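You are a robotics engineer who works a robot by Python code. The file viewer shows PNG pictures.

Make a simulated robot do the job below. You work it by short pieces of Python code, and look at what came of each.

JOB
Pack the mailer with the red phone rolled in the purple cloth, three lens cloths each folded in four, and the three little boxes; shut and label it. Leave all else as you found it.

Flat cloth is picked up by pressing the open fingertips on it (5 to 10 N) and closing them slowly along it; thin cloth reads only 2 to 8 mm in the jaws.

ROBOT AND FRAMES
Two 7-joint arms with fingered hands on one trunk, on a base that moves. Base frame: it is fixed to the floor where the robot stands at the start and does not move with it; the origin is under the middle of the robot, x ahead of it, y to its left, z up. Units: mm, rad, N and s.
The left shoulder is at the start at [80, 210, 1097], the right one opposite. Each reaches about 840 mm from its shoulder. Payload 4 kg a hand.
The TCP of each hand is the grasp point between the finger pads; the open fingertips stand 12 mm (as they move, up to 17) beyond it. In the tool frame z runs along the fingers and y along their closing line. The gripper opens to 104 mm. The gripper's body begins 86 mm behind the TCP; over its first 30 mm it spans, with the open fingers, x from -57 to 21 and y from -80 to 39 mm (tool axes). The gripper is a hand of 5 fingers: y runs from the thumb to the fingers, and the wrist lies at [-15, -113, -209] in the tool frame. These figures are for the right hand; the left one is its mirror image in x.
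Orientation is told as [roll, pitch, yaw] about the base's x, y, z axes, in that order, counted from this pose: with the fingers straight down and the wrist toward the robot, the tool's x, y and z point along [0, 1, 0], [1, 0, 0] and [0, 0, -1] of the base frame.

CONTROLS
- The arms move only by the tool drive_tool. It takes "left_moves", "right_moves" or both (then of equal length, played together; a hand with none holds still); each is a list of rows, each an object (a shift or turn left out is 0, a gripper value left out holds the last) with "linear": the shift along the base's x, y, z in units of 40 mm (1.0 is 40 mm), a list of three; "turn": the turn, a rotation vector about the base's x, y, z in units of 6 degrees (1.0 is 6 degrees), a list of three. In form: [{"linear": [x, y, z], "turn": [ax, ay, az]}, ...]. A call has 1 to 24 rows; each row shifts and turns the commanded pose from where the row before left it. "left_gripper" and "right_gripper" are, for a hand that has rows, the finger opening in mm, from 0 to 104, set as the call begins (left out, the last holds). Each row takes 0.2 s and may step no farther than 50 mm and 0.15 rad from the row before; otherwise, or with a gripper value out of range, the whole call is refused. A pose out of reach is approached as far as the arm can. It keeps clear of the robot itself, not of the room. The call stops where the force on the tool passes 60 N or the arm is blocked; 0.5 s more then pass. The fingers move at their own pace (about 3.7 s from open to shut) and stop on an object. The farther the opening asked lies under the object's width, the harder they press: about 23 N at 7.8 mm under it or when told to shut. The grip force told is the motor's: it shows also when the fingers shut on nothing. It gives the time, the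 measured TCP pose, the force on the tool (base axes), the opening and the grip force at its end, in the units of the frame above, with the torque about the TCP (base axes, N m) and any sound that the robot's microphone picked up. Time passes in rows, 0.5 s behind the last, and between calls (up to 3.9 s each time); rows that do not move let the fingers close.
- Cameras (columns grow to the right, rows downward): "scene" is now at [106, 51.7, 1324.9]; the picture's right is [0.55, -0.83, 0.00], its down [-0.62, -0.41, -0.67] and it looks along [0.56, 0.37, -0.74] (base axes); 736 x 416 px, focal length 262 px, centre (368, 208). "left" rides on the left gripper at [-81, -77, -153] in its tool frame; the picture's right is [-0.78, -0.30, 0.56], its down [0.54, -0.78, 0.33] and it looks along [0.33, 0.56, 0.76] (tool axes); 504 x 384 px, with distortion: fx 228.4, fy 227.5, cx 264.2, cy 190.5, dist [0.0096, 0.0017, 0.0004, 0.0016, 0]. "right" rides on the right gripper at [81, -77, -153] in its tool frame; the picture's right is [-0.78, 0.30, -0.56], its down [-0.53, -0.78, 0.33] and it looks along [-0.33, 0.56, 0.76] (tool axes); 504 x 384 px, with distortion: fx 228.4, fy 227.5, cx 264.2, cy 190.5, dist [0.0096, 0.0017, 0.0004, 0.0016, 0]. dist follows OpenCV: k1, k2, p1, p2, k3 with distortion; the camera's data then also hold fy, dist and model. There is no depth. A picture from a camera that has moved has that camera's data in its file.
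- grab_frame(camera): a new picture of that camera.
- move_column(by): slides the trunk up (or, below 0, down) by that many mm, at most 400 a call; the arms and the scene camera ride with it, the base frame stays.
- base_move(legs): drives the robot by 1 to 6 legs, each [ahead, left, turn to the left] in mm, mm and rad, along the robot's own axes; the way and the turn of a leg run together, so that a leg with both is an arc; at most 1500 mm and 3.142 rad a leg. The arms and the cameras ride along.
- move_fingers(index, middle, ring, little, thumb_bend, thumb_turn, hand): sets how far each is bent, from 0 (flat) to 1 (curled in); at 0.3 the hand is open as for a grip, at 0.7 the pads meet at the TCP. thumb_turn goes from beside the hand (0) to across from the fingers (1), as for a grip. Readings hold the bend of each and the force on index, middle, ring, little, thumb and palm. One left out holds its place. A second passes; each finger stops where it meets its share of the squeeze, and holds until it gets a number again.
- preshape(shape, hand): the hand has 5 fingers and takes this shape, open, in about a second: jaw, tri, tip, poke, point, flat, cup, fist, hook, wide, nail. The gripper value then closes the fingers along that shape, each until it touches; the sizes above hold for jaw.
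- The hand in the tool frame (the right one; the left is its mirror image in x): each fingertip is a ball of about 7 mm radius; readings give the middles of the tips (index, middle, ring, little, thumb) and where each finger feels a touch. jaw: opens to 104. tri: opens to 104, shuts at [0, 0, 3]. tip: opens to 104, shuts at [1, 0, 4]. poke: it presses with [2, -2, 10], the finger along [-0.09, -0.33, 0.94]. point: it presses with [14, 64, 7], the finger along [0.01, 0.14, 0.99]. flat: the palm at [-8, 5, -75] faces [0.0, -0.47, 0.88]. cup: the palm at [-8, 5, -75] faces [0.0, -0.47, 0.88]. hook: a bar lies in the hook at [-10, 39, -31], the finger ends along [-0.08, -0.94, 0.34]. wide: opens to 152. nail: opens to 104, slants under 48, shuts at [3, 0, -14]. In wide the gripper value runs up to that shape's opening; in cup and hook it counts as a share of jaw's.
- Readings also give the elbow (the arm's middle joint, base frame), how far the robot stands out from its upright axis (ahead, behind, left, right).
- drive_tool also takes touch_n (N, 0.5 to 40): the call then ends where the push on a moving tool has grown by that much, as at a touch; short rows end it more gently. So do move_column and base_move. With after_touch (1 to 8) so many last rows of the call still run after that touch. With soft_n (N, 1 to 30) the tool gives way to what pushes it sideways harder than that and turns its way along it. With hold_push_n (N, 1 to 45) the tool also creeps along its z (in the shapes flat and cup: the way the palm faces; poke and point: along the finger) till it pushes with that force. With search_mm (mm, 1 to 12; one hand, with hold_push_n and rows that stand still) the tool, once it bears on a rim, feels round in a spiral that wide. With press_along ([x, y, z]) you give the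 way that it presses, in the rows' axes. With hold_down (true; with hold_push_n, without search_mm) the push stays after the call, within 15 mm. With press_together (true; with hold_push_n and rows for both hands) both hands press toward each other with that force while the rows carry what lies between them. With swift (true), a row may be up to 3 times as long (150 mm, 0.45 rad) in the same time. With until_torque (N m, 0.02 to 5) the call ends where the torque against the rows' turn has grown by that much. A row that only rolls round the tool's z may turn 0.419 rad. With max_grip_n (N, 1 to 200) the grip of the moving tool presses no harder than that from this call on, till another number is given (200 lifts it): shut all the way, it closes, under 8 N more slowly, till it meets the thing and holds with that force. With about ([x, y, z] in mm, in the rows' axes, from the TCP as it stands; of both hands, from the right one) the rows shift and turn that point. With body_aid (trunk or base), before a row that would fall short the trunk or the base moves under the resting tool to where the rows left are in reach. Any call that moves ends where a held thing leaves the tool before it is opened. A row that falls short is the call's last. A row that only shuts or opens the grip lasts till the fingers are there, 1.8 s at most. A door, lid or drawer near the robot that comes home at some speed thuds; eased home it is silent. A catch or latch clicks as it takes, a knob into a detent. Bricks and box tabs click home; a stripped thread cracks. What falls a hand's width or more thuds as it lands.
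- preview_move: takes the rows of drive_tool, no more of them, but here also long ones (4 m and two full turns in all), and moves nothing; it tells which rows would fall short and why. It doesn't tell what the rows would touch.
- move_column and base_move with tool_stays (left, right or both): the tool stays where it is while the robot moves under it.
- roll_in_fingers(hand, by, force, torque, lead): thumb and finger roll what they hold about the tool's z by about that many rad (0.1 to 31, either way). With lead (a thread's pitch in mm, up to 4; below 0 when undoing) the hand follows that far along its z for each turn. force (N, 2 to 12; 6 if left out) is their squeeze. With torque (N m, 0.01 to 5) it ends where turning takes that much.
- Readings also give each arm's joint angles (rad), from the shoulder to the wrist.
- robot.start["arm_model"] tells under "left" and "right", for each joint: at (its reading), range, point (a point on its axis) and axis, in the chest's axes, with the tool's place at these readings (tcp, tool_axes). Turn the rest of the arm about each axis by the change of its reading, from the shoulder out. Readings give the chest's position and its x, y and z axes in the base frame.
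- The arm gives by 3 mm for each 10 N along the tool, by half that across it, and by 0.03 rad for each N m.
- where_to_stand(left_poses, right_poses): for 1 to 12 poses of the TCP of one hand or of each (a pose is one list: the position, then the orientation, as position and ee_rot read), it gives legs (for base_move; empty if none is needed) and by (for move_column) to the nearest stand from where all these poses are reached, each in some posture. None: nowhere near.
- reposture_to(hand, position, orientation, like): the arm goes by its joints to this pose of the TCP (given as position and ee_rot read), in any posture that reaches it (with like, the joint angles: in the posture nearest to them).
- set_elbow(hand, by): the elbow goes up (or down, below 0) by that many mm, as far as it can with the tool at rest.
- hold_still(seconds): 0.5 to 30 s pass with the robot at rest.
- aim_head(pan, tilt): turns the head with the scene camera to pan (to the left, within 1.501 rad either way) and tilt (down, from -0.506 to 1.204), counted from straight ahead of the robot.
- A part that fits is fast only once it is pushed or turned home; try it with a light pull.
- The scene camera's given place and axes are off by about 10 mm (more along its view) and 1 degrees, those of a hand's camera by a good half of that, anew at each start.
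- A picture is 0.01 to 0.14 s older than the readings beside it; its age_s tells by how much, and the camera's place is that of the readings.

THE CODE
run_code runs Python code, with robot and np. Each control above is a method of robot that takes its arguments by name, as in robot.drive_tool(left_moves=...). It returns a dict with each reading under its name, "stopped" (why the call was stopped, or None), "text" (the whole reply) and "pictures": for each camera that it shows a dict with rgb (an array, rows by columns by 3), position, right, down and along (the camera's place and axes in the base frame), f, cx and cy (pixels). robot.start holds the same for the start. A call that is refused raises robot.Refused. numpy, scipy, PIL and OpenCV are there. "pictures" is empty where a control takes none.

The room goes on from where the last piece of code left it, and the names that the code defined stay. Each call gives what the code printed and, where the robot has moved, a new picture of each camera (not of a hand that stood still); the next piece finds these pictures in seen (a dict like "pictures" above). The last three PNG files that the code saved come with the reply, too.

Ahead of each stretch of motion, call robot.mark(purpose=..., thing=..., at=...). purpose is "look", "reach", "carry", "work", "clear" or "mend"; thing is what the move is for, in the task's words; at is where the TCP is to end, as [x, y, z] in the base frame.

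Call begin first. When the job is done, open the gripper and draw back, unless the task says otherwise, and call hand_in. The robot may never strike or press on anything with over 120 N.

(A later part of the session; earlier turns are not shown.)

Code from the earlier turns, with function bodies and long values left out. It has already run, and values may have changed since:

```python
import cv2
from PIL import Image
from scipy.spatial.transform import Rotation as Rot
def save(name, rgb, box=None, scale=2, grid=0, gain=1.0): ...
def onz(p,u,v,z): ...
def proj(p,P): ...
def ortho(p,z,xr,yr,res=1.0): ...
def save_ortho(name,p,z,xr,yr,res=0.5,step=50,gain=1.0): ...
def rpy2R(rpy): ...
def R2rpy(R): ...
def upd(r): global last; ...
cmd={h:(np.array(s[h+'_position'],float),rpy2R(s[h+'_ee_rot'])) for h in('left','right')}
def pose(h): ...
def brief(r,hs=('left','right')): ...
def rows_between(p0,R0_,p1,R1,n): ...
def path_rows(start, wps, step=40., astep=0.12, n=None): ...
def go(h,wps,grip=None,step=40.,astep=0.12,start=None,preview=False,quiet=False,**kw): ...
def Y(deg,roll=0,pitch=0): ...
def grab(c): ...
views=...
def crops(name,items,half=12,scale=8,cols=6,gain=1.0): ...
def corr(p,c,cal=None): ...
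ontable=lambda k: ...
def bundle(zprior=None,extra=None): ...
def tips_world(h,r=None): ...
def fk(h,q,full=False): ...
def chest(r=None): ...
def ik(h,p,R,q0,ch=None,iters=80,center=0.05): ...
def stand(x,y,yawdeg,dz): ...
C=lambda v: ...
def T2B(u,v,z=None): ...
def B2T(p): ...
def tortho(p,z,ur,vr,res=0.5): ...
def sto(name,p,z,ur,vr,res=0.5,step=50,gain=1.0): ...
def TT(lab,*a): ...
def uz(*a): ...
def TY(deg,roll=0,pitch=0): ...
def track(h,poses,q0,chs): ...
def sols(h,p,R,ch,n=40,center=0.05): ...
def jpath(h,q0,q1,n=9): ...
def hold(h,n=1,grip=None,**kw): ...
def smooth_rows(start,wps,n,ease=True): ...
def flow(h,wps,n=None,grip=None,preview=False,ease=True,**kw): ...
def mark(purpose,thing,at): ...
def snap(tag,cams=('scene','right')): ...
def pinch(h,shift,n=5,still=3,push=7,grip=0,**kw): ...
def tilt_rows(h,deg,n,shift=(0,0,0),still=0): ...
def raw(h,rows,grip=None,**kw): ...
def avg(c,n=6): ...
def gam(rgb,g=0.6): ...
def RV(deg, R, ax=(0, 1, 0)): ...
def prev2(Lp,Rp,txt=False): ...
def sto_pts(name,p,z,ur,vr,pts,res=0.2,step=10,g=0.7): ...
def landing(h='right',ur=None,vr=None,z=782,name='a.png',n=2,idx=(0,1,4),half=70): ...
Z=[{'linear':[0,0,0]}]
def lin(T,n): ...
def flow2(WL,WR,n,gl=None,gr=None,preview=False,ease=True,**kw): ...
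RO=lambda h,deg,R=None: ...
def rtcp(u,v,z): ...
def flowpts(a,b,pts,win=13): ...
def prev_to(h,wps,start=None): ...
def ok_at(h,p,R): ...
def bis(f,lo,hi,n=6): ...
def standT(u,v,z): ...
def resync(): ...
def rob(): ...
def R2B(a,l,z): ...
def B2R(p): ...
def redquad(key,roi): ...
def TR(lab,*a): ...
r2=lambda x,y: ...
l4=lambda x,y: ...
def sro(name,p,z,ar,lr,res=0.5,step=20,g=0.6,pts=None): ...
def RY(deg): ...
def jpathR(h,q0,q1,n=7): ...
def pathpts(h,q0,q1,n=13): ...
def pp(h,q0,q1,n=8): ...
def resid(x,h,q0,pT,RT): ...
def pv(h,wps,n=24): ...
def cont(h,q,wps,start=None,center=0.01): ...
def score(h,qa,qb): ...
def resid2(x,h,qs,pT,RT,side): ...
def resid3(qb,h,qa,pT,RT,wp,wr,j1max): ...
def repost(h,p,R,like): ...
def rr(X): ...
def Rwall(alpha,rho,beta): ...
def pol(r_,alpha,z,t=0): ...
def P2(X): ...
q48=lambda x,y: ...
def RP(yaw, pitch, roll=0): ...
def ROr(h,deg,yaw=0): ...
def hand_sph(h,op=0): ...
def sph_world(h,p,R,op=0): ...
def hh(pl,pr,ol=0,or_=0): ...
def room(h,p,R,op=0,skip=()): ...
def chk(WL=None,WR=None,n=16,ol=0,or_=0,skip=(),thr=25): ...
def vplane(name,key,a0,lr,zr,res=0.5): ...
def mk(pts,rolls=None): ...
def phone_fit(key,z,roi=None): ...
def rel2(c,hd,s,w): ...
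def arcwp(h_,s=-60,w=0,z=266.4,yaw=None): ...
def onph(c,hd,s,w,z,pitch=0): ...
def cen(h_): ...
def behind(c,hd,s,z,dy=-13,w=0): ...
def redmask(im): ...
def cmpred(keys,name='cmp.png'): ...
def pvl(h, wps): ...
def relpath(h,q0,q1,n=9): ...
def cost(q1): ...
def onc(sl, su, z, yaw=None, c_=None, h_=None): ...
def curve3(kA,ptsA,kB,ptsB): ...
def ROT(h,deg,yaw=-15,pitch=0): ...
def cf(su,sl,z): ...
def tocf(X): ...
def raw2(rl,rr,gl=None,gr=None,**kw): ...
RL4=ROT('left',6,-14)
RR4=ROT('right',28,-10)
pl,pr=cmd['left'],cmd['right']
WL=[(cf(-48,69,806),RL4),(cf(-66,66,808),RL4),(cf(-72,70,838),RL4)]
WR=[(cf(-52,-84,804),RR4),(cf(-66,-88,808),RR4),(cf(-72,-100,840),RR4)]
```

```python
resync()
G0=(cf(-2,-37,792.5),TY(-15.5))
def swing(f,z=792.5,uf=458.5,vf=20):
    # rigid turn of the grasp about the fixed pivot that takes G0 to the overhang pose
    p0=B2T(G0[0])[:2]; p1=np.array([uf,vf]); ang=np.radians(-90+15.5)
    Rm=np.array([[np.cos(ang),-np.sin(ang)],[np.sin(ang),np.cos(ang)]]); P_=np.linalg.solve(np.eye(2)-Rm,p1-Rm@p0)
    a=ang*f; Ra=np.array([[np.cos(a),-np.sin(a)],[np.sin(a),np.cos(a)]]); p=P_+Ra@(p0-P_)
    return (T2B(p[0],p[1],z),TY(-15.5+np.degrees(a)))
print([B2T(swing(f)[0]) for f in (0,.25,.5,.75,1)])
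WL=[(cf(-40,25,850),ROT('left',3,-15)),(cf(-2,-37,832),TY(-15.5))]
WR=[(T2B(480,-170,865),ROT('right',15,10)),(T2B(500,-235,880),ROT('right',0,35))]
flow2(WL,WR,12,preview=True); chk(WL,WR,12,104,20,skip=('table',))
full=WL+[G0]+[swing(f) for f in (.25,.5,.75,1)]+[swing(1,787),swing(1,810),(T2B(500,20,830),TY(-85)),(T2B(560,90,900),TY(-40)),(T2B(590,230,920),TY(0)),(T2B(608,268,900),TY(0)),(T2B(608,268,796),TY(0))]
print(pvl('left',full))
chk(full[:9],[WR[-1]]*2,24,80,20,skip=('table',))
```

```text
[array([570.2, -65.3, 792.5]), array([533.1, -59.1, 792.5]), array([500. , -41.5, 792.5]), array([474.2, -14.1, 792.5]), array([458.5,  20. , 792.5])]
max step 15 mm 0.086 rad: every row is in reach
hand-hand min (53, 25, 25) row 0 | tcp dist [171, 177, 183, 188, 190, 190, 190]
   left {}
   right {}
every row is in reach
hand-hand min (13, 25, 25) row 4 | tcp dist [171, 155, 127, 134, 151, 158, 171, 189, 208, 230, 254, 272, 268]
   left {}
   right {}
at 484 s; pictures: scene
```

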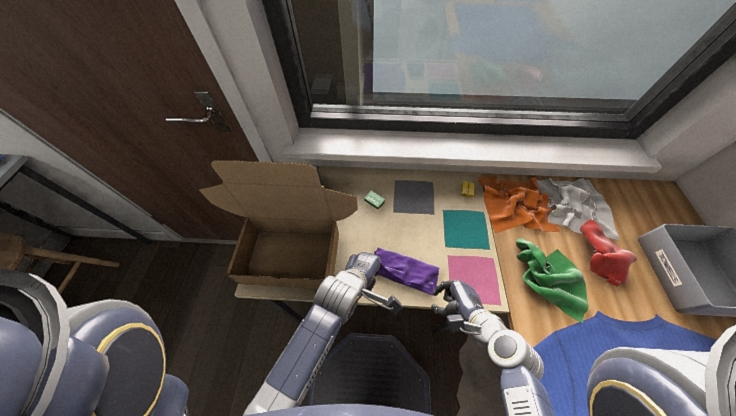

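```python
mark('reach','red phone rolled in the purple cloth',G0[0])
upd(robot.preshape(shape='jaw',hand='left')); resync()
r=flow2(WL,WR,12,gl=100)
resync()
chk([G0]+[swing(f) for f in (.25,.5,.75,1)],None,16,80,20,skip=('table',))
views['L97']=('left',avg('left',3)); views['R97']=('right',avg('right',3))
print([tocf(x) for x in tips_world('left')])
```

```text
t 488.9 stopped: None
left pos [574.2, -1.9, 832.6] rot [-0.007, -0.002, -0.157] F [0.0, -0.5, 1.5] T [0.24, -0.18, 0.07] open 98.0 grip 0.0 ff [0.0, 0.0, 0.1, 0.0, 0.0, 0.1] elb [210.0, 195.0, 1055.0]
right pos [523.1, -179.2, 880.0] rot [-0.002, -0.004, 0.721] F [-0.4, -0.7, 1.2] T [-0.02, 0.16, 0.12] open 20.6 grip 0.1 ff [0.0, 0.0, 0.1, 0.2, 0.0, 0.1] elb [147.0, -234.0, 1105.0]
  > left joints allow a turn about the tool's z of: [1.571, -1.571]
  > right joints allow a turn about the tool's z of: [1.222, -2.094]
   left T: [570.5 -64.9 832.6] q [1.168, -0.377, -1.815, 1.361, -0.695, -0.887, 0.571]
   right T: [ 500.3 -235.5  880. ] q [-0.56, -0.649, 0.862, 1.906, 1.026, -1.065, -1.026]
hand-hand min (56, 25, 14) row 1 | tcp dist [191, 204, 200, 201, 210, 224, 241, 260, 273]
   left {}
   right {}
[array([ 54.1, -42.8, 828.5]), array([ 55.1, -26.2, 829.7]), array([ 55.7,  -9.8, 832.8]), array([ 52.7,   5.8, 849. ]), array([-60.1, -35.8, 830.2])]
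at 489 s; pictures: scene, right, left
```

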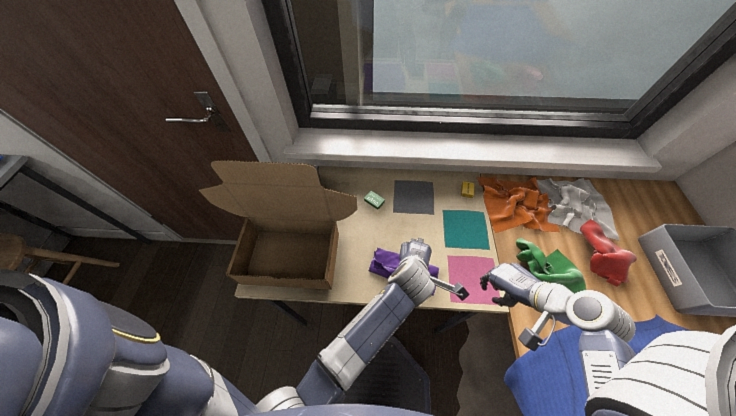

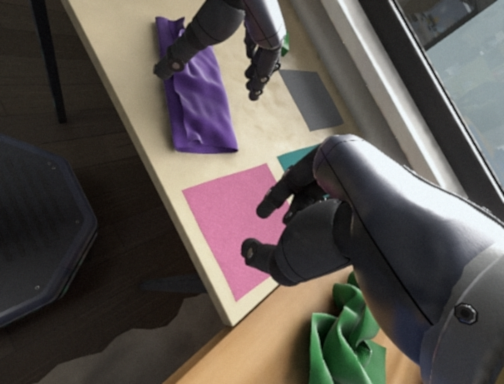

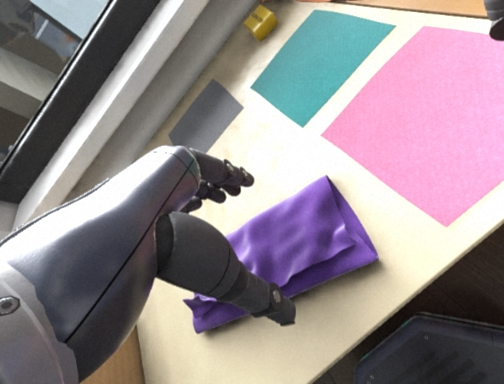

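```python
r=flow('left',[G0],7)
r=raw('left',Z*8,grip=55,max_grip_n=8)
print([tocf(x) for x in tips_world('left')],tocf(r['left_position']))
views['L98']=('left',avg('left',3)); views['R98']=('right',avg('right',3))
save('a.png',gam(views['L98'][1]['rgb'],0.7),(150,100,504,384),2.5,20)
save('b.png',gam(views['R98'][1]['rgb'],0.7),(100,0,340,190),4,20)
```

```text
t 490.7 stopped: None
left pos [573.5, -2.8, 792.6] rot [0.002, 0.002, -0.168] F [-1.9, 1.8, 1.5] T [-0.24, -0.2, -0.04] open 98.0 grip 0.1 ff [0.0, 0.0, 0.0, 0.0, 0.1, 0.1] elb [215.0, 191.0, 1056.0]
  > left joints allow a turn about the tool's z of: [1.396, -1.396]
   T: [569.7 -65.7 792.6] q [1.215, -0.382, -1.81, 1.218, -0.75, -0.766, 0.621]
t 493.5 stopped: None
left pos [573.4, -2.6, 792.4] rot [0.002, 0.002, -0.166] F [-2.1, 1.8, 1.5] T [-0.24, -0.23, -0.01] open 68.8 grip 8.0 ff [0.2, 0.4, 0.0, 0.0, 0.6, 0.0] elb [214.0, 192.1, 1056.0]
  > left joints allow a turn about the tool's z of: [1.396, -1.396]
   tips [[-5.3, 38.5, 3.8], [11.3, 39.6, 3.9], [27.6, 37.4, 1.5], [43.1, 35.9, -12.0], [-1.0, -45.2, 3.0]] touch [None, None, None, None, [0.0, -39.3, 2.2]] 
   T: [569.7 -65.5 792.4]
[array([ 35.9, -43.4, 788.5]), array([ 37.4, -26.8, 788.4]), array([ 35.5, -10.5, 790.9]), array([ 34.3,   5. , 804.4]), array([-47.7, -37.5, 789.5])] [ -2.5 -37.4 792.4]
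at 494 s; pictures: scene, left, a.png, b.png
```

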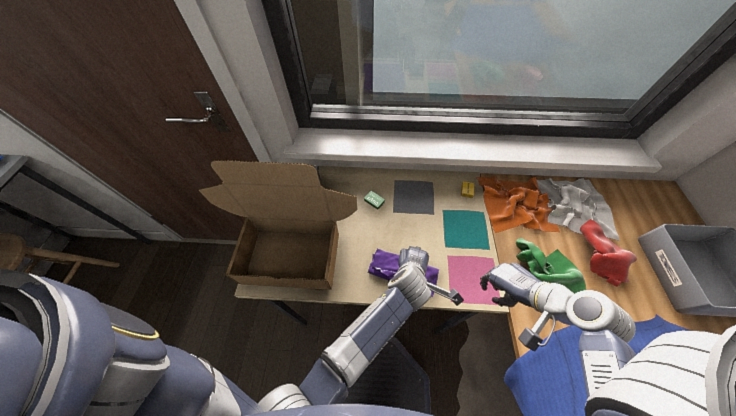

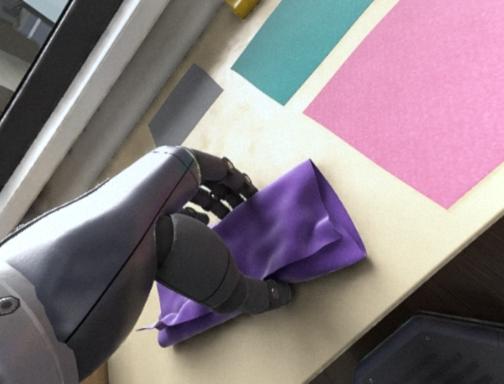

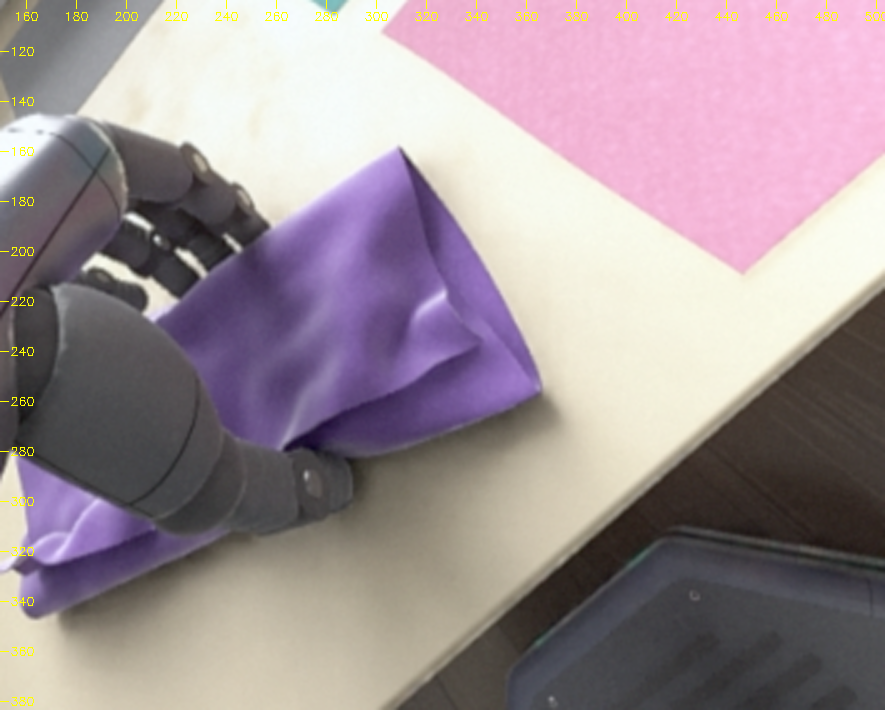

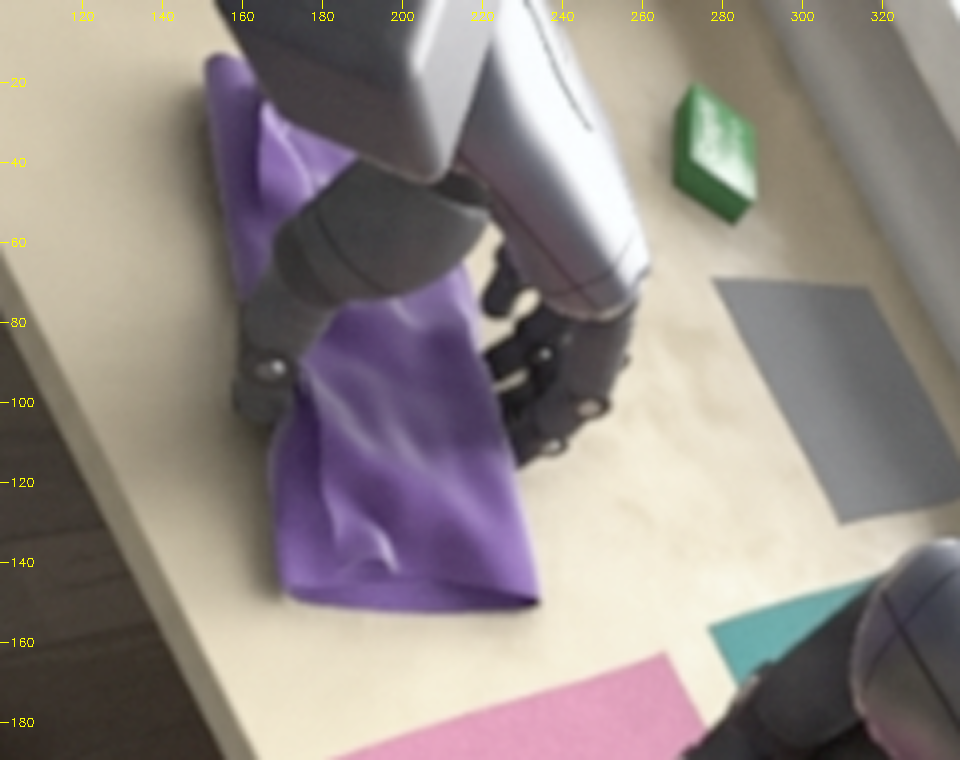

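```python
W=[swing(f) for f in (.2,.4,.6,.75)]
mark('carry','red phone rolled in the purple cloth',swing(1)[0])
if flow('left',W,14,preview=True):
    r=flow('left',W,14)
print(r['left_fingertips'],r.get('left_touch'))
views['L99']=('left',avg('left',3)); views['R99']=('right',avg('right',3)); views['S99']=('scene',avg('scene',3))
def purp(im):
    im=im.astype(int); return (im[...,2]>1.25*im[...,1])&(im[...,0]>1.08*im[...,1])&(im[...,2]>45)&(im[...,2]>im[...,0])
def cmpp(keys,name='cmp.png'):
    im=gam(views[keys[-1]][1]['rgb'],0.7); im=cv2.resize(im,None,fx=2,fy=2)
    for k,col in zip(keys[:-1],[(0,255,0),(0,255,255),(255,255,0),(0,0,255)]):
        m=cv2.resize(cv2.morphologyEx(purp(views[k][1]['rgb']).astype(np.uint8),cv2.MORPH_OPEN,np.ones((3,3))),None,fx=2,fy=2,interpolation=cv2.INTER_NEAREST)
        cs,_=cv2.findContours(m,cv2.RETR_EXTERNAL,cv2.CHAIN_APPROX_NONE); cs=[x for x in cs if len(x)>100]
        cv2.drawContours(im,cs,-1,col,1)
    Image.fromarray(im).save(name)
cmpp(['L98','L99'])
sto('top.png',C('R99'),787,(380,640),(-140,160),0.33,20)
```

```text
14 rows, max step 9 mm 0.077 rad: every row is in reach
t 496.8 stopped: None
left pos [473.0, 38.1, 792.5] rot [0.003, 0.0, -1.14] F [-0.8, 0.7, 1.3] T [0.04, -0.24, 0.07] open 68.7 grip 8.1 ff [0.2, 0.1, 0.0, 0.1, 0.7, 0.0] elb [352.0, 424.0, 1083.0]
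  > left joints allow a turn about the tool's z of: [0.349, -3.491]
   T: [474.3 -14.  792.5] q [0.75, 0.529, -2.189, 1.532, 0.337, -0.599, 0.173]
[[-6.2, 39.9, 3.2], [11.0, 40.2, 4.2], [27.6, 37.4, 1.5], [43.1, 35.9, -12.0], [-0.5, -45.4, 3.6]] [None, None, None, None, [-0.1, -39.1, 3.1]]
at 497 s; pictures: scene, left, cmp.png, top.png
```

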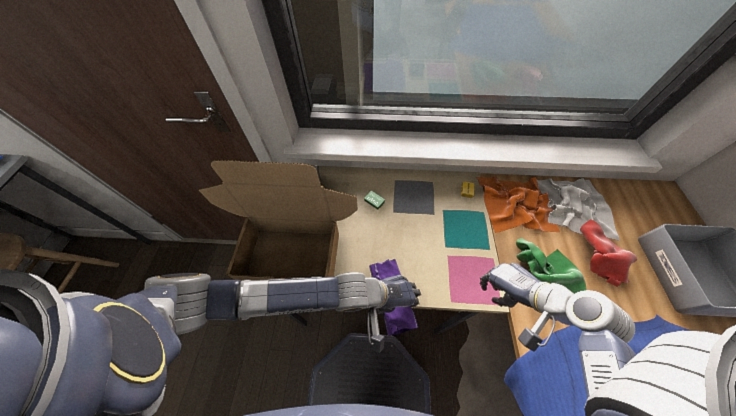

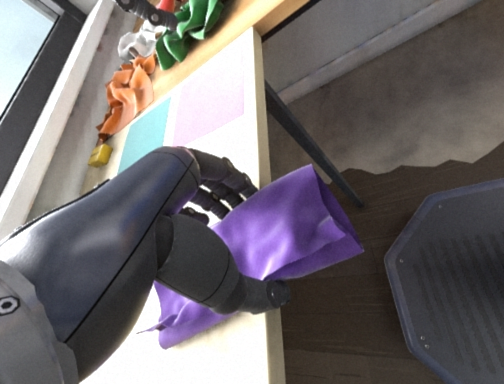

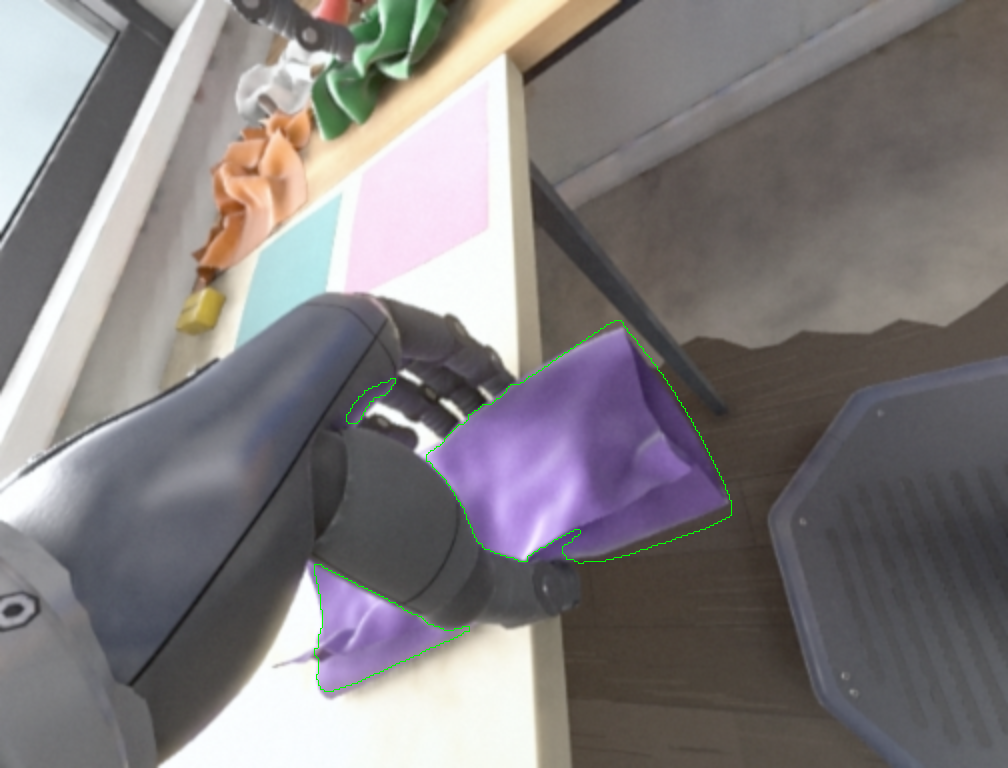

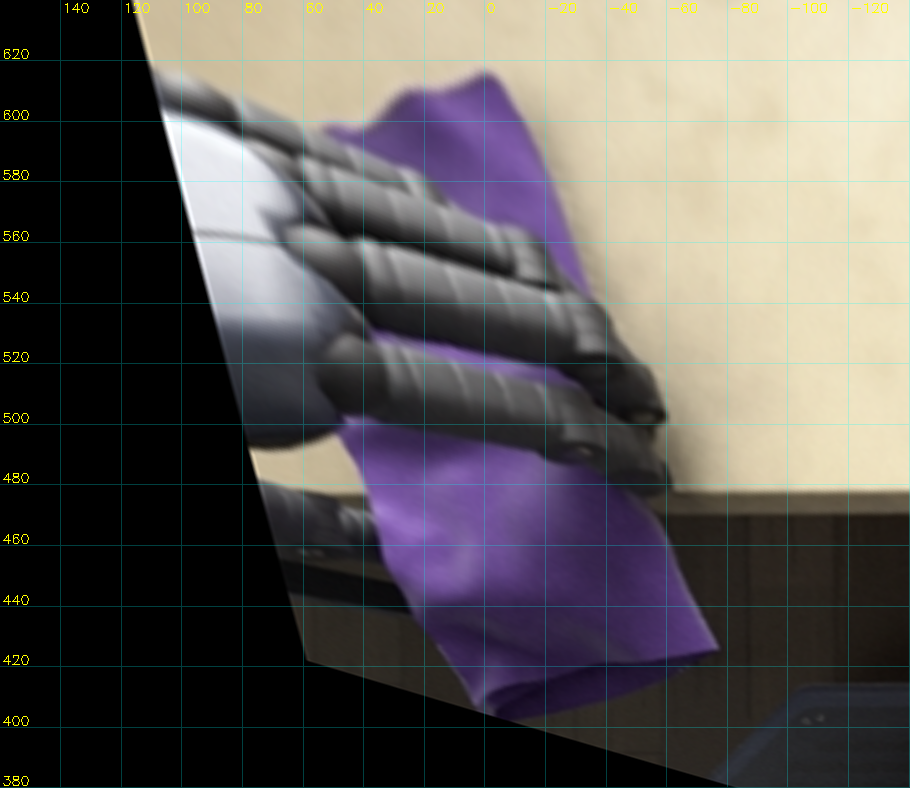

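```python
W=[swing(f) for f in (.88,1)]
if flow('left',W,7,preview=True):
    r=flow('left',W,7)
print(r['left_fingertips'],r.get('left_touch'),[B2T(x) for x in tips_world('left')])
views['L100']=('left',avg('left',3)); views['R100']=('right',avg('right',3)); views['S100']=('scene',avg('scene',3))
cmpp(['L98','L99','L100'])
sto('top.png',C('S100'),787,(380,640),(-140,160),0.33,20)
save('b.png',gam(views['R100'][1]['rgb'],0.7),(0,0,240,190),4,20)
```

```text
7 rows, max step 7 mm 0.057 rad: every row is in reach
t 499.2 stopped: None
left pos [454.0, 70.4, 792.3] rot [0.002, 0.003, -1.461] F [0.6, -0.3, 0.3] T [0.12, -0.08, 0.03] open 68.7 grip 8.0 ff [0.2, 0.0, 0.0, 0.0, 0.6, 0.0] elb [434.0, 447.0, 1148.0]
  > left joints allow a turn about the tool's z of: [0.175, -4.014]
   T: [459.   20.2 792.3] q [0.552, 0.848, -2.323, 1.548, 0.721, -0.372, -0.035]
[[-6.2, 39.9, 3.2], [12.1, 40.2, 4.1], [27.6, 37.4, 1.5], [43.1, 35.9, -12.0], [-0.5, -45.4, 3.6]] [None, None, None, None, [0.0, -37.9, 3.6]] [array([452.8, -19.7, 789. ]), array([471.1, -20. , 788.1]), array([486.6, -17.2, 790.7]), array([502.1, -15.8, 804.3]), array([458.5,  65.6, 788.8])]
at 499 s; pictures: scene, left, cmp.png, top.png, b.png
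```

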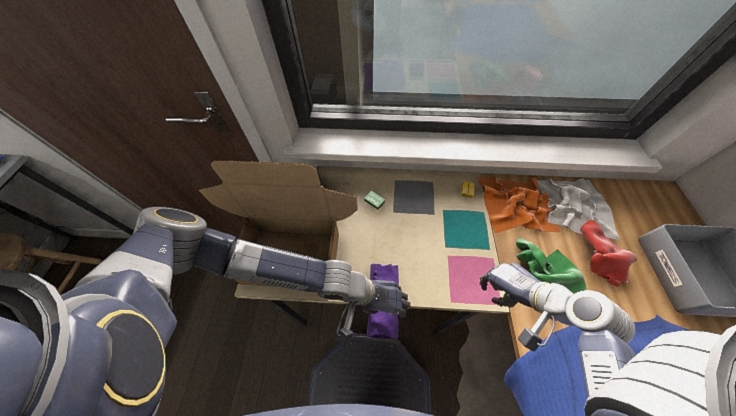

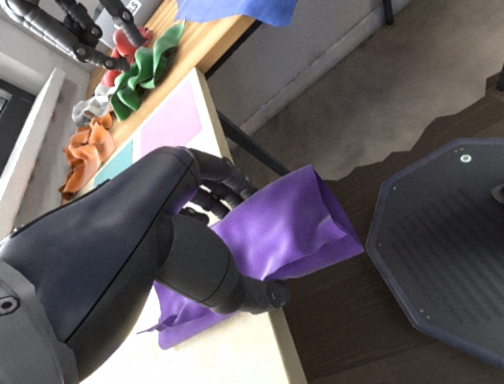

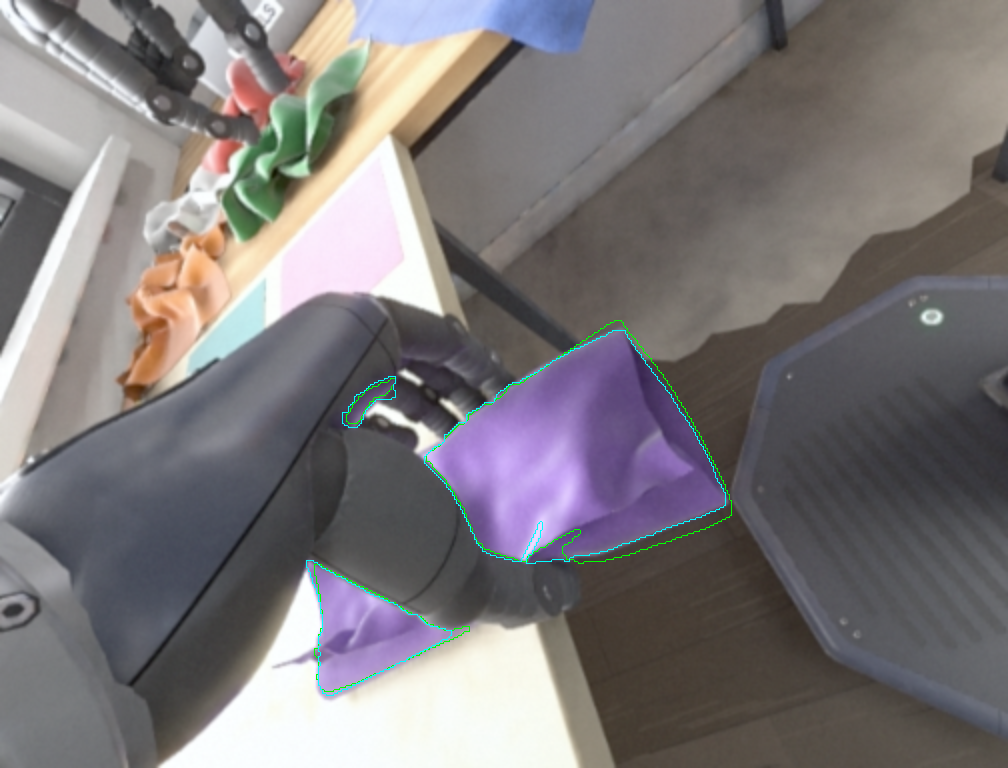

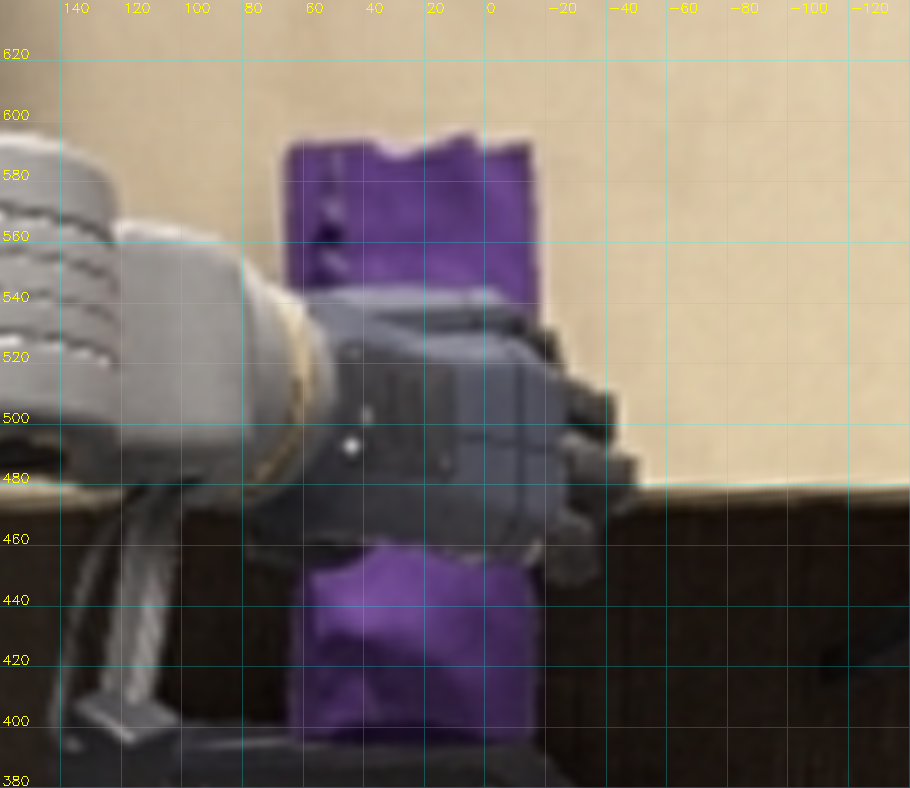

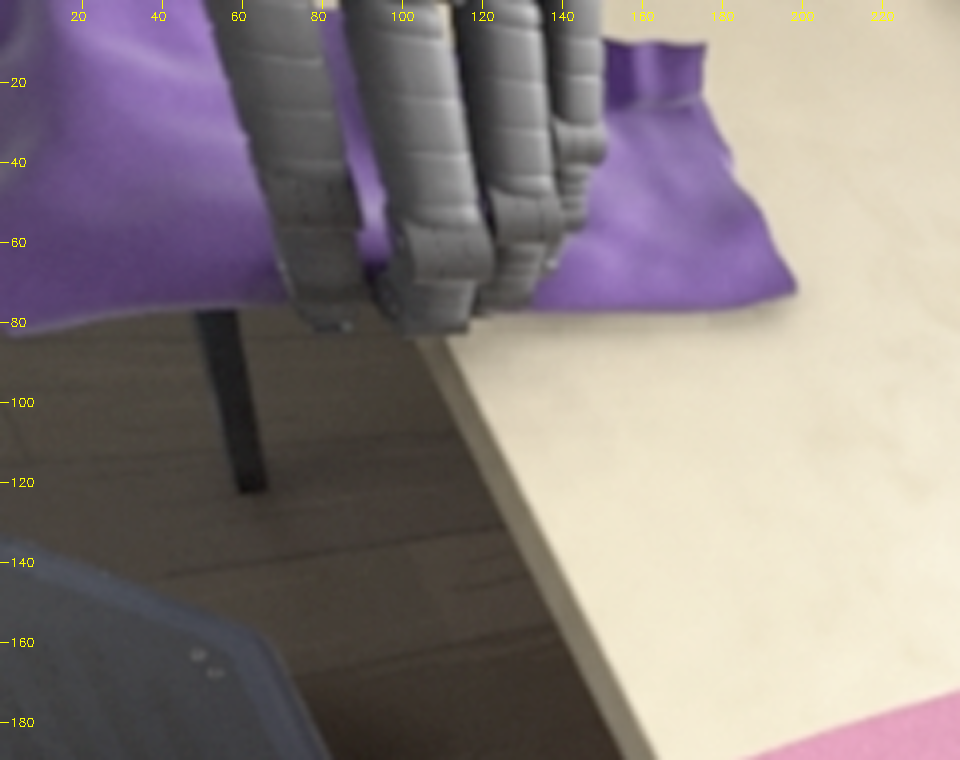

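```python
mark('reach','red phone rolled in the purple cloth',T2B(459,20,787))
r=hold('left',2,grip=86)
print(r['left_fingertips'],r.get('left_touch'),[B2T(x) for x in tips_world('left')])
views['L101']=('left',avg('left',3)); views['R101']=('right',avg('right',3))
cmpp(['L100','L101'])
cmpp(['R100','R101'],'b.png')
```

```text
t 500.4 stopped: None
left pos [453.6, 69.7, 792.2] rot [0.0, 0.003, -1.461] F [0.9, -0.5, 0.4] T [0.18, 0.06, 0.01] open 88.2 grip 0.0 ff [0.0, 0.1, 0.1, 0.0, 0.0, 0.0] elb [434.0, 446.0, 1147.0]
  > left joints allow a turn about the tool's z of: [0.175, -4.014]
[[-5.9, 50.5, 3.6], [11.0, 50.2, 4.4], [27.5, 50.0, 0.7], [41.9, 47.9, -15.0], [-0.2, -51.1, 2.8]] None [array([452.6, -31. , 788.4]), array([469.5, -30.7, 787.6]), array([486. , -30.5, 791.4]), array([500.4, -28.4, 807.1]), array([458.3,  70.6, 789.6])]
at 500 s; pictures: scene, left, cmp.png, b.png
```

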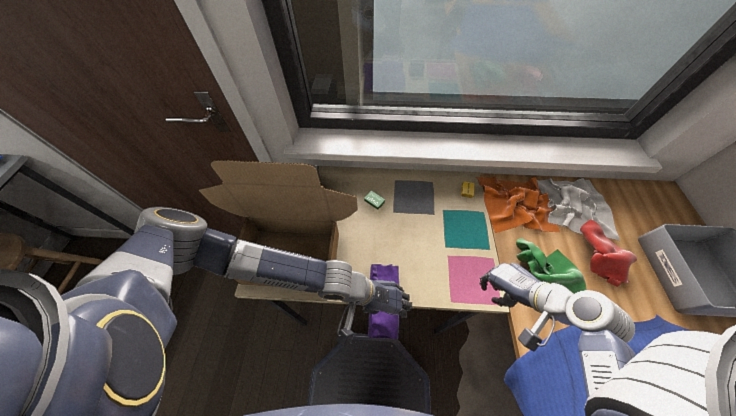

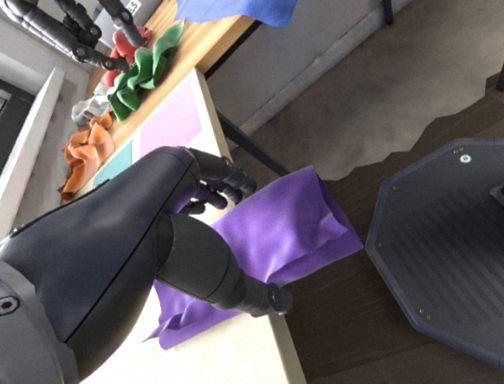

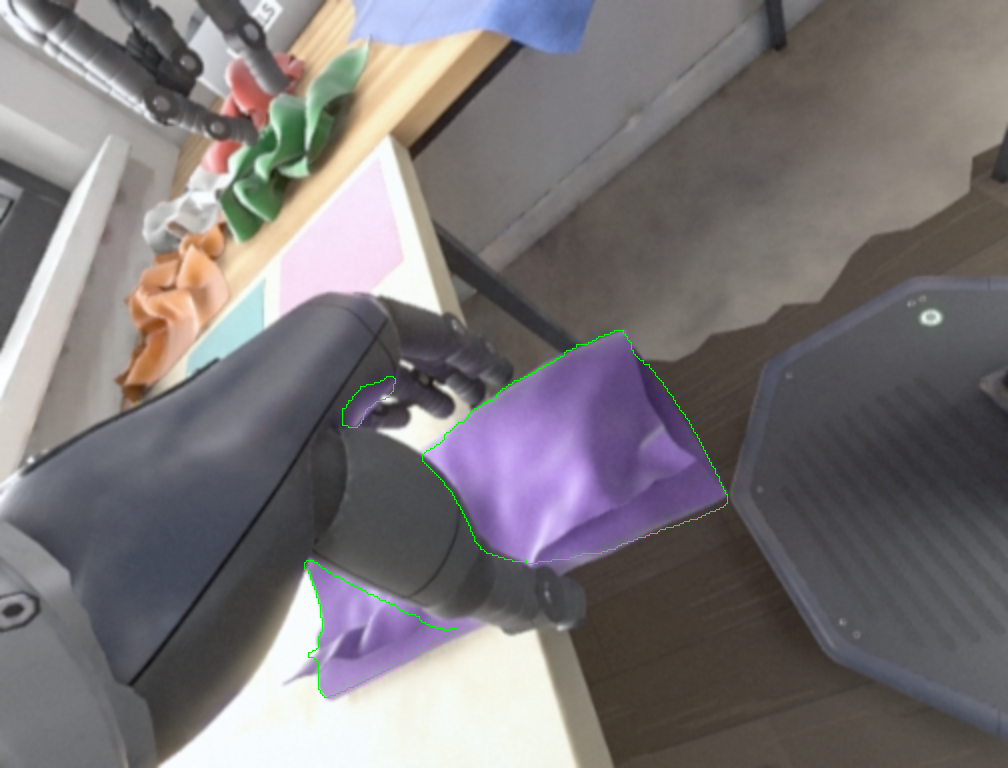

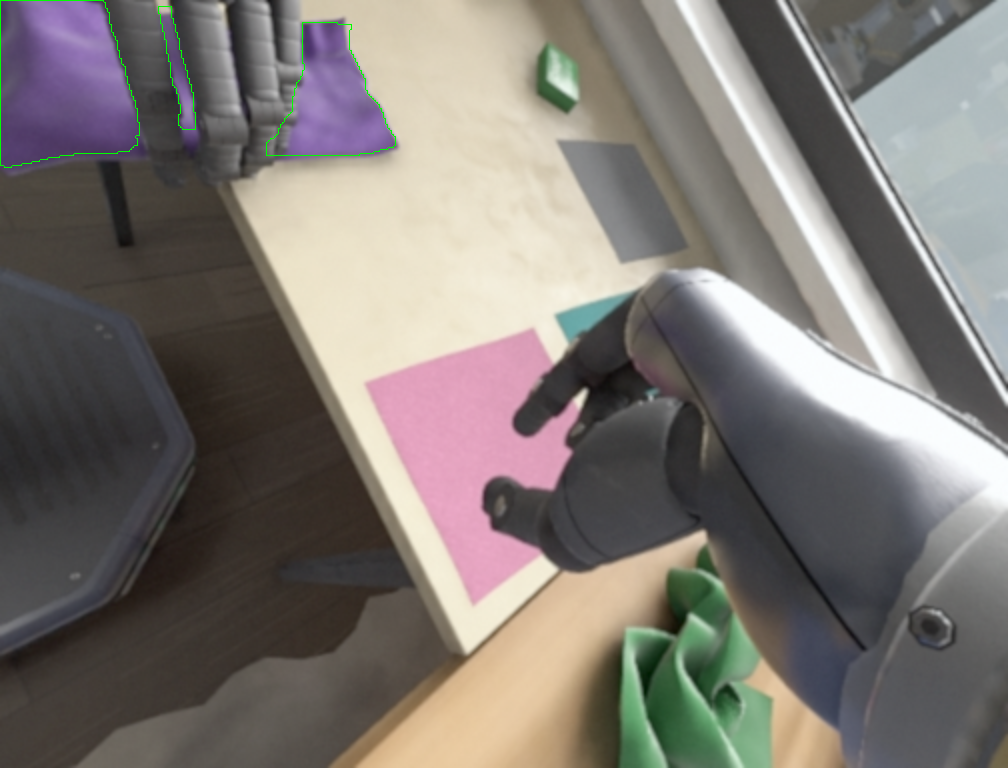

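```python
resync()
Rg=TY(-90); Rg=Rg@Rot.from_rotvec([0,np.radians(2),0]).as_matrix()
print('tool x z-component (should be up):',Rg[2,0])
if Rg[2,0]<0: Rg=TY(-90)@Rot.from_rotvec([0,-np.radians(2),0]).as_matrix()
W=[(T2B(458.5,23,791.5),Rg),(T2B(458.5,23,786.6),Rg)]
r=flow('left',W,5)
print([B2T(x) for x in tips_world('left')])
views['R102']=('right',avg('right',2))
if abs(r['left_contact_force'][2])<6 and not r['stopped']:
    r=raw('left',Z*8,grip=54,max_grip_n=22)
print([B2T(x) for x in tips_world('left')])
views['L103']=('left',avg('left',3)); views['R103']=('right',avg('right',3))
cmpp(['R101','R102','R103'],'b.png')
```

```text
tool x z-component (should be up): 0.03489949670250097
t 501.7 stopped: None
left pos [453.3, 72.9, 786.6] rot [0.037, -0.002, -1.468] F [-0.2, -0.3, 1.1] T [0.25, -0.19, 0.08] open 88.2 grip 0.1 ff [0.1, 0.0, 0.0, 0.1, 0.0, 0.0] elb [422.0, 450.0, 1139.0]
  > left joints allow a turn about the tool's z of: [0.175, -0.524]
   T: [458.6  22.7 786.6] q [0.599, 0.812, -2.339, 1.545, 0.641, -0.374, -0.04]
[array([452.4, -27.7, 782.9]), array([469.4, -27.6, 782.7]), array([485.7, -27.5, 787. ]), array([499.5, -25.4, 803.2]), array([458.8,  73.8, 783.7])]
t 504.3 stopped: None
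left pos [453.4, 72.9, 786.9] rot [0.038, -0.002, -1.468] F [0.3, -0.2, 1.2] T [0.24, -0.22, 0.07] open 68.5 grip 22.2 ff [0.8, 0.3, 1.0, 0.0, 2.2, 0.0] elb [421.0, 451.0, 1139.0]
  > left joints allow a turn about the tool's z of: [0.175, -0.524]
   tips [[-4.8, 40.0, 4.2], [11.3, 39.1, 4.0], [27.6, 37.9, -0.1], [42.0, 34.6, -12.5], [-1.0, -43.7, 3.1]] touch [[-6.4, 34.1, 4.4], [11.2, 33.2, 4.4], [27.0, 38.7, 8.4], None, [-1.8, -37.6, 3.2]] 
   T: [458.7  22.7 786.9]
[array([453.7, -17.3, 782.6]), array([469.8, -16.5, 783.4]), array([486. , -15.4, 788.1]), array([499.9, -12.2, 801.1]), array([458.1,  66.4, 783.7])]
at 504 s; pictures: scene, left, b.png
```

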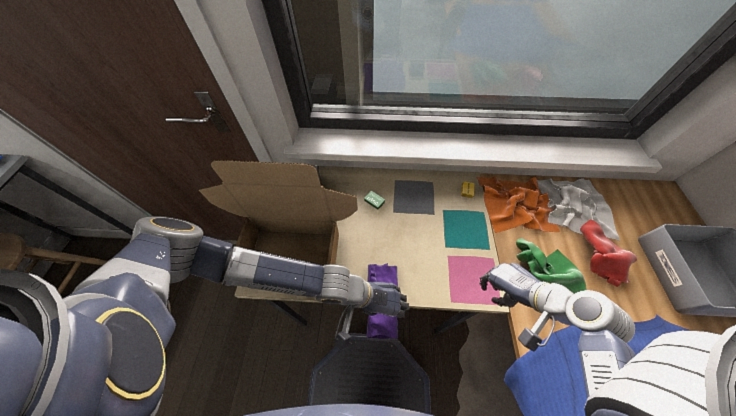

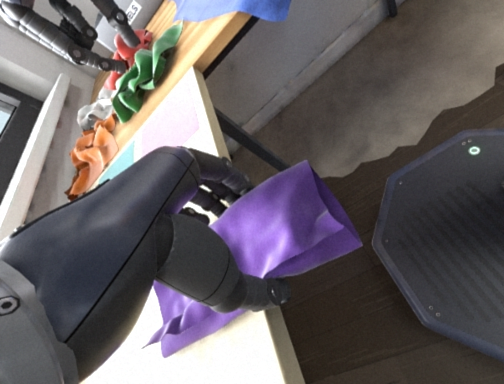

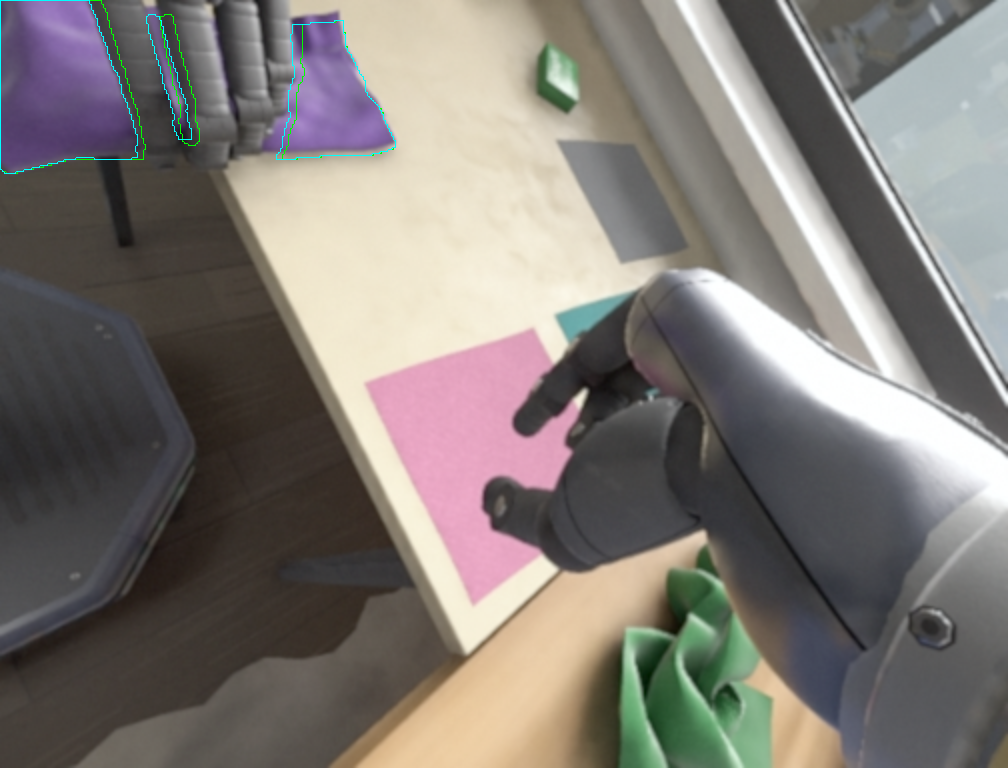

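```python
W=[(T2B(458.7,23,797),Rg),(T2B(472,23,804),Rg),(T2B(525,25,812),Rg)]
mark('carry','red phone rolled in the purple cloth',T2B(608,268,796))
if flow('left',W,12,preview=True):
    r=flow('left',W,12)
print(r['left_fingertips'],r.get('left_touch'))
views['L104']=('left',avg('left',3)); views['R104']=('right',avg('right',3))
cmpp(['L103','L104'])
save('b.png',gam(views['R104'][1]['rgb'],0.7),(40,0,280,190),4,20)
```

```text
12 rows, max step 8 mm 0.000 rad: every row is in reach
t 507.2 stopped: None
left pos [519.3, 82.7, 812.3] rot [0.037, -0.002, -1.466] F [-1.0, 0.3, 0.9] T [0.06, -0.13, 0.15] open 67.5 grip 21.5 ff [0.9, 0.3, 0.1, 0.0, 6.2, 0.1] elb [490.0, 433.0, 1207.0]
  > left joints allow a turn about the tool's z of: [0.0, -4.014]
   T: [525.2  25.2 812.3] q [0.386, 1.08, -2.328, 1.489, 1.021, -0.223, -0.101]
[[-5.9, 39.6, 3.9], [11.3, 39.1, 4.0], [27.6, 35.1, -0.6], [42.0, 34.6, -12.5], [-1.7, -43.0, 2.9]] [[-6.0, 34.4, 4.5], [11.1, 32.7, 4.3], None, None, [-0.8, -36.6, 4.1]]
at 507 s; pictures: scene, left, cmp.png, b.png
```

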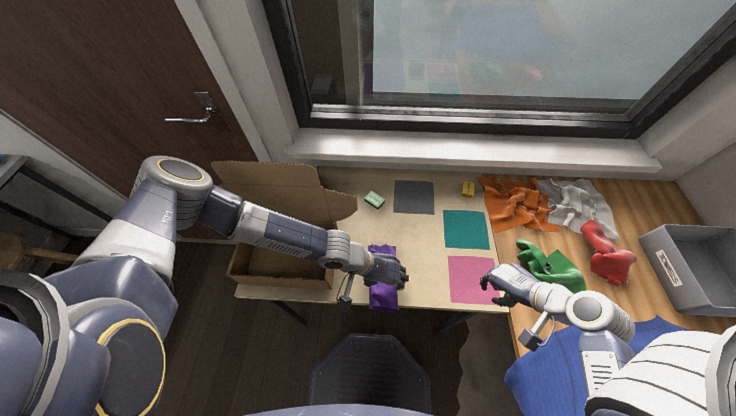

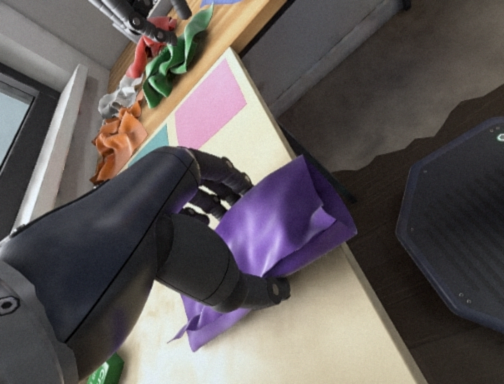

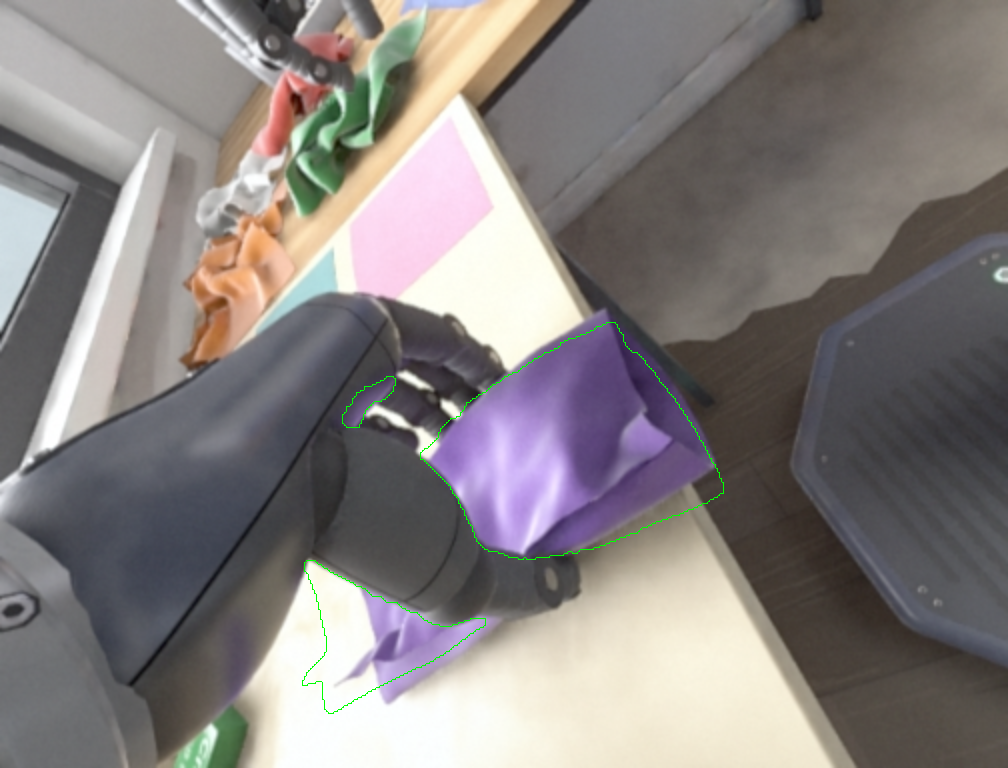

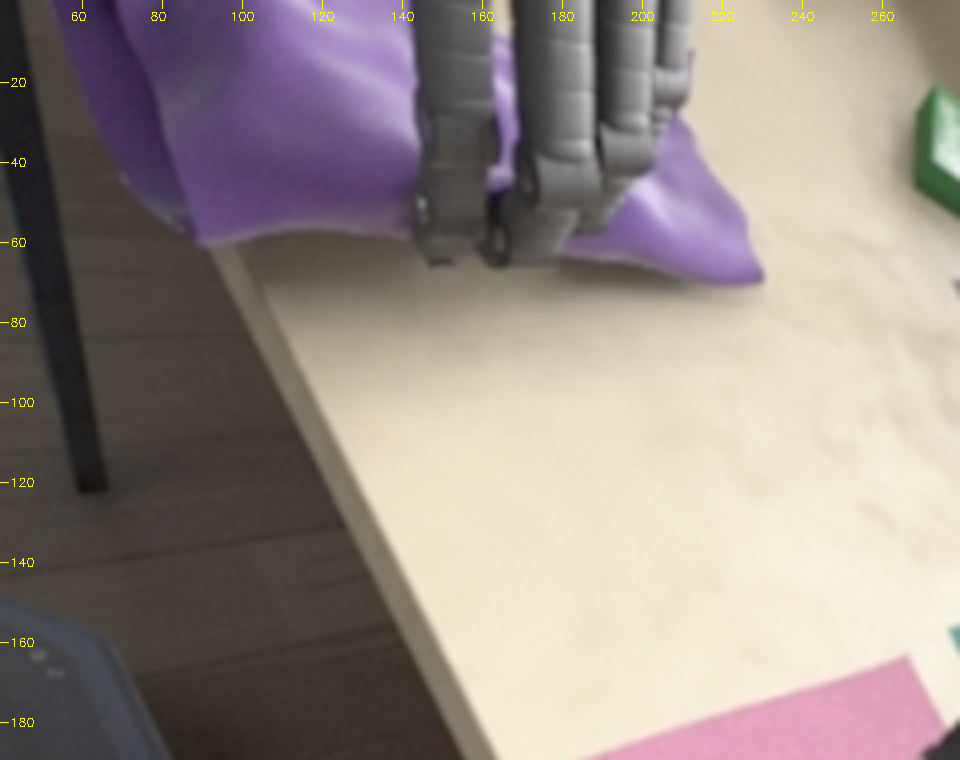

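```python
def yel(im):
    im=im.astype(int); return (im[...,0]>100)&(im[...,1]>0.68*im[...,0])&(im[...,2]<0.42*im[...,1])
tiles=[]; ks=['R92','R91','L97','L89','R96','R94','R104','R89','S100','R86']
for k in ks:
    uv=proj(C(k),T2B(885,-255,790)[None])[0]; x0,y0=int(uv[0])-24,int(uv[1])-24
    im=views[k][1]['rgb']
    if x0<0 or y0<0 or x0+48>im.shape[1] or y0+48>im.shape[0]: print(k,'out',uv); continue
    t=cv2.resize(gam(im[y0:y0+48,x0:x0+48],0.8),None,fx=7,fy=7,interpolation=cv2.INTER_CUBIC).copy()
    cv2.putText(t,'%s %d,%d'%(k,x0,y0),(4,16),0,0.5,(255,0,0),2); tiles.append(t)
while len(tiles)%4: tiles.append(np.zeros_like(tiles[0]))
Image.fromarray(np.vstack([np.hstack(tiles[i:i+4]) for i in range(0,len(tiles),4)])).save('a.png')
```

```text
L97 out [258.6  23.9]
L89 out [309.9  10.3]
at 507 s; pictures: a.png
```

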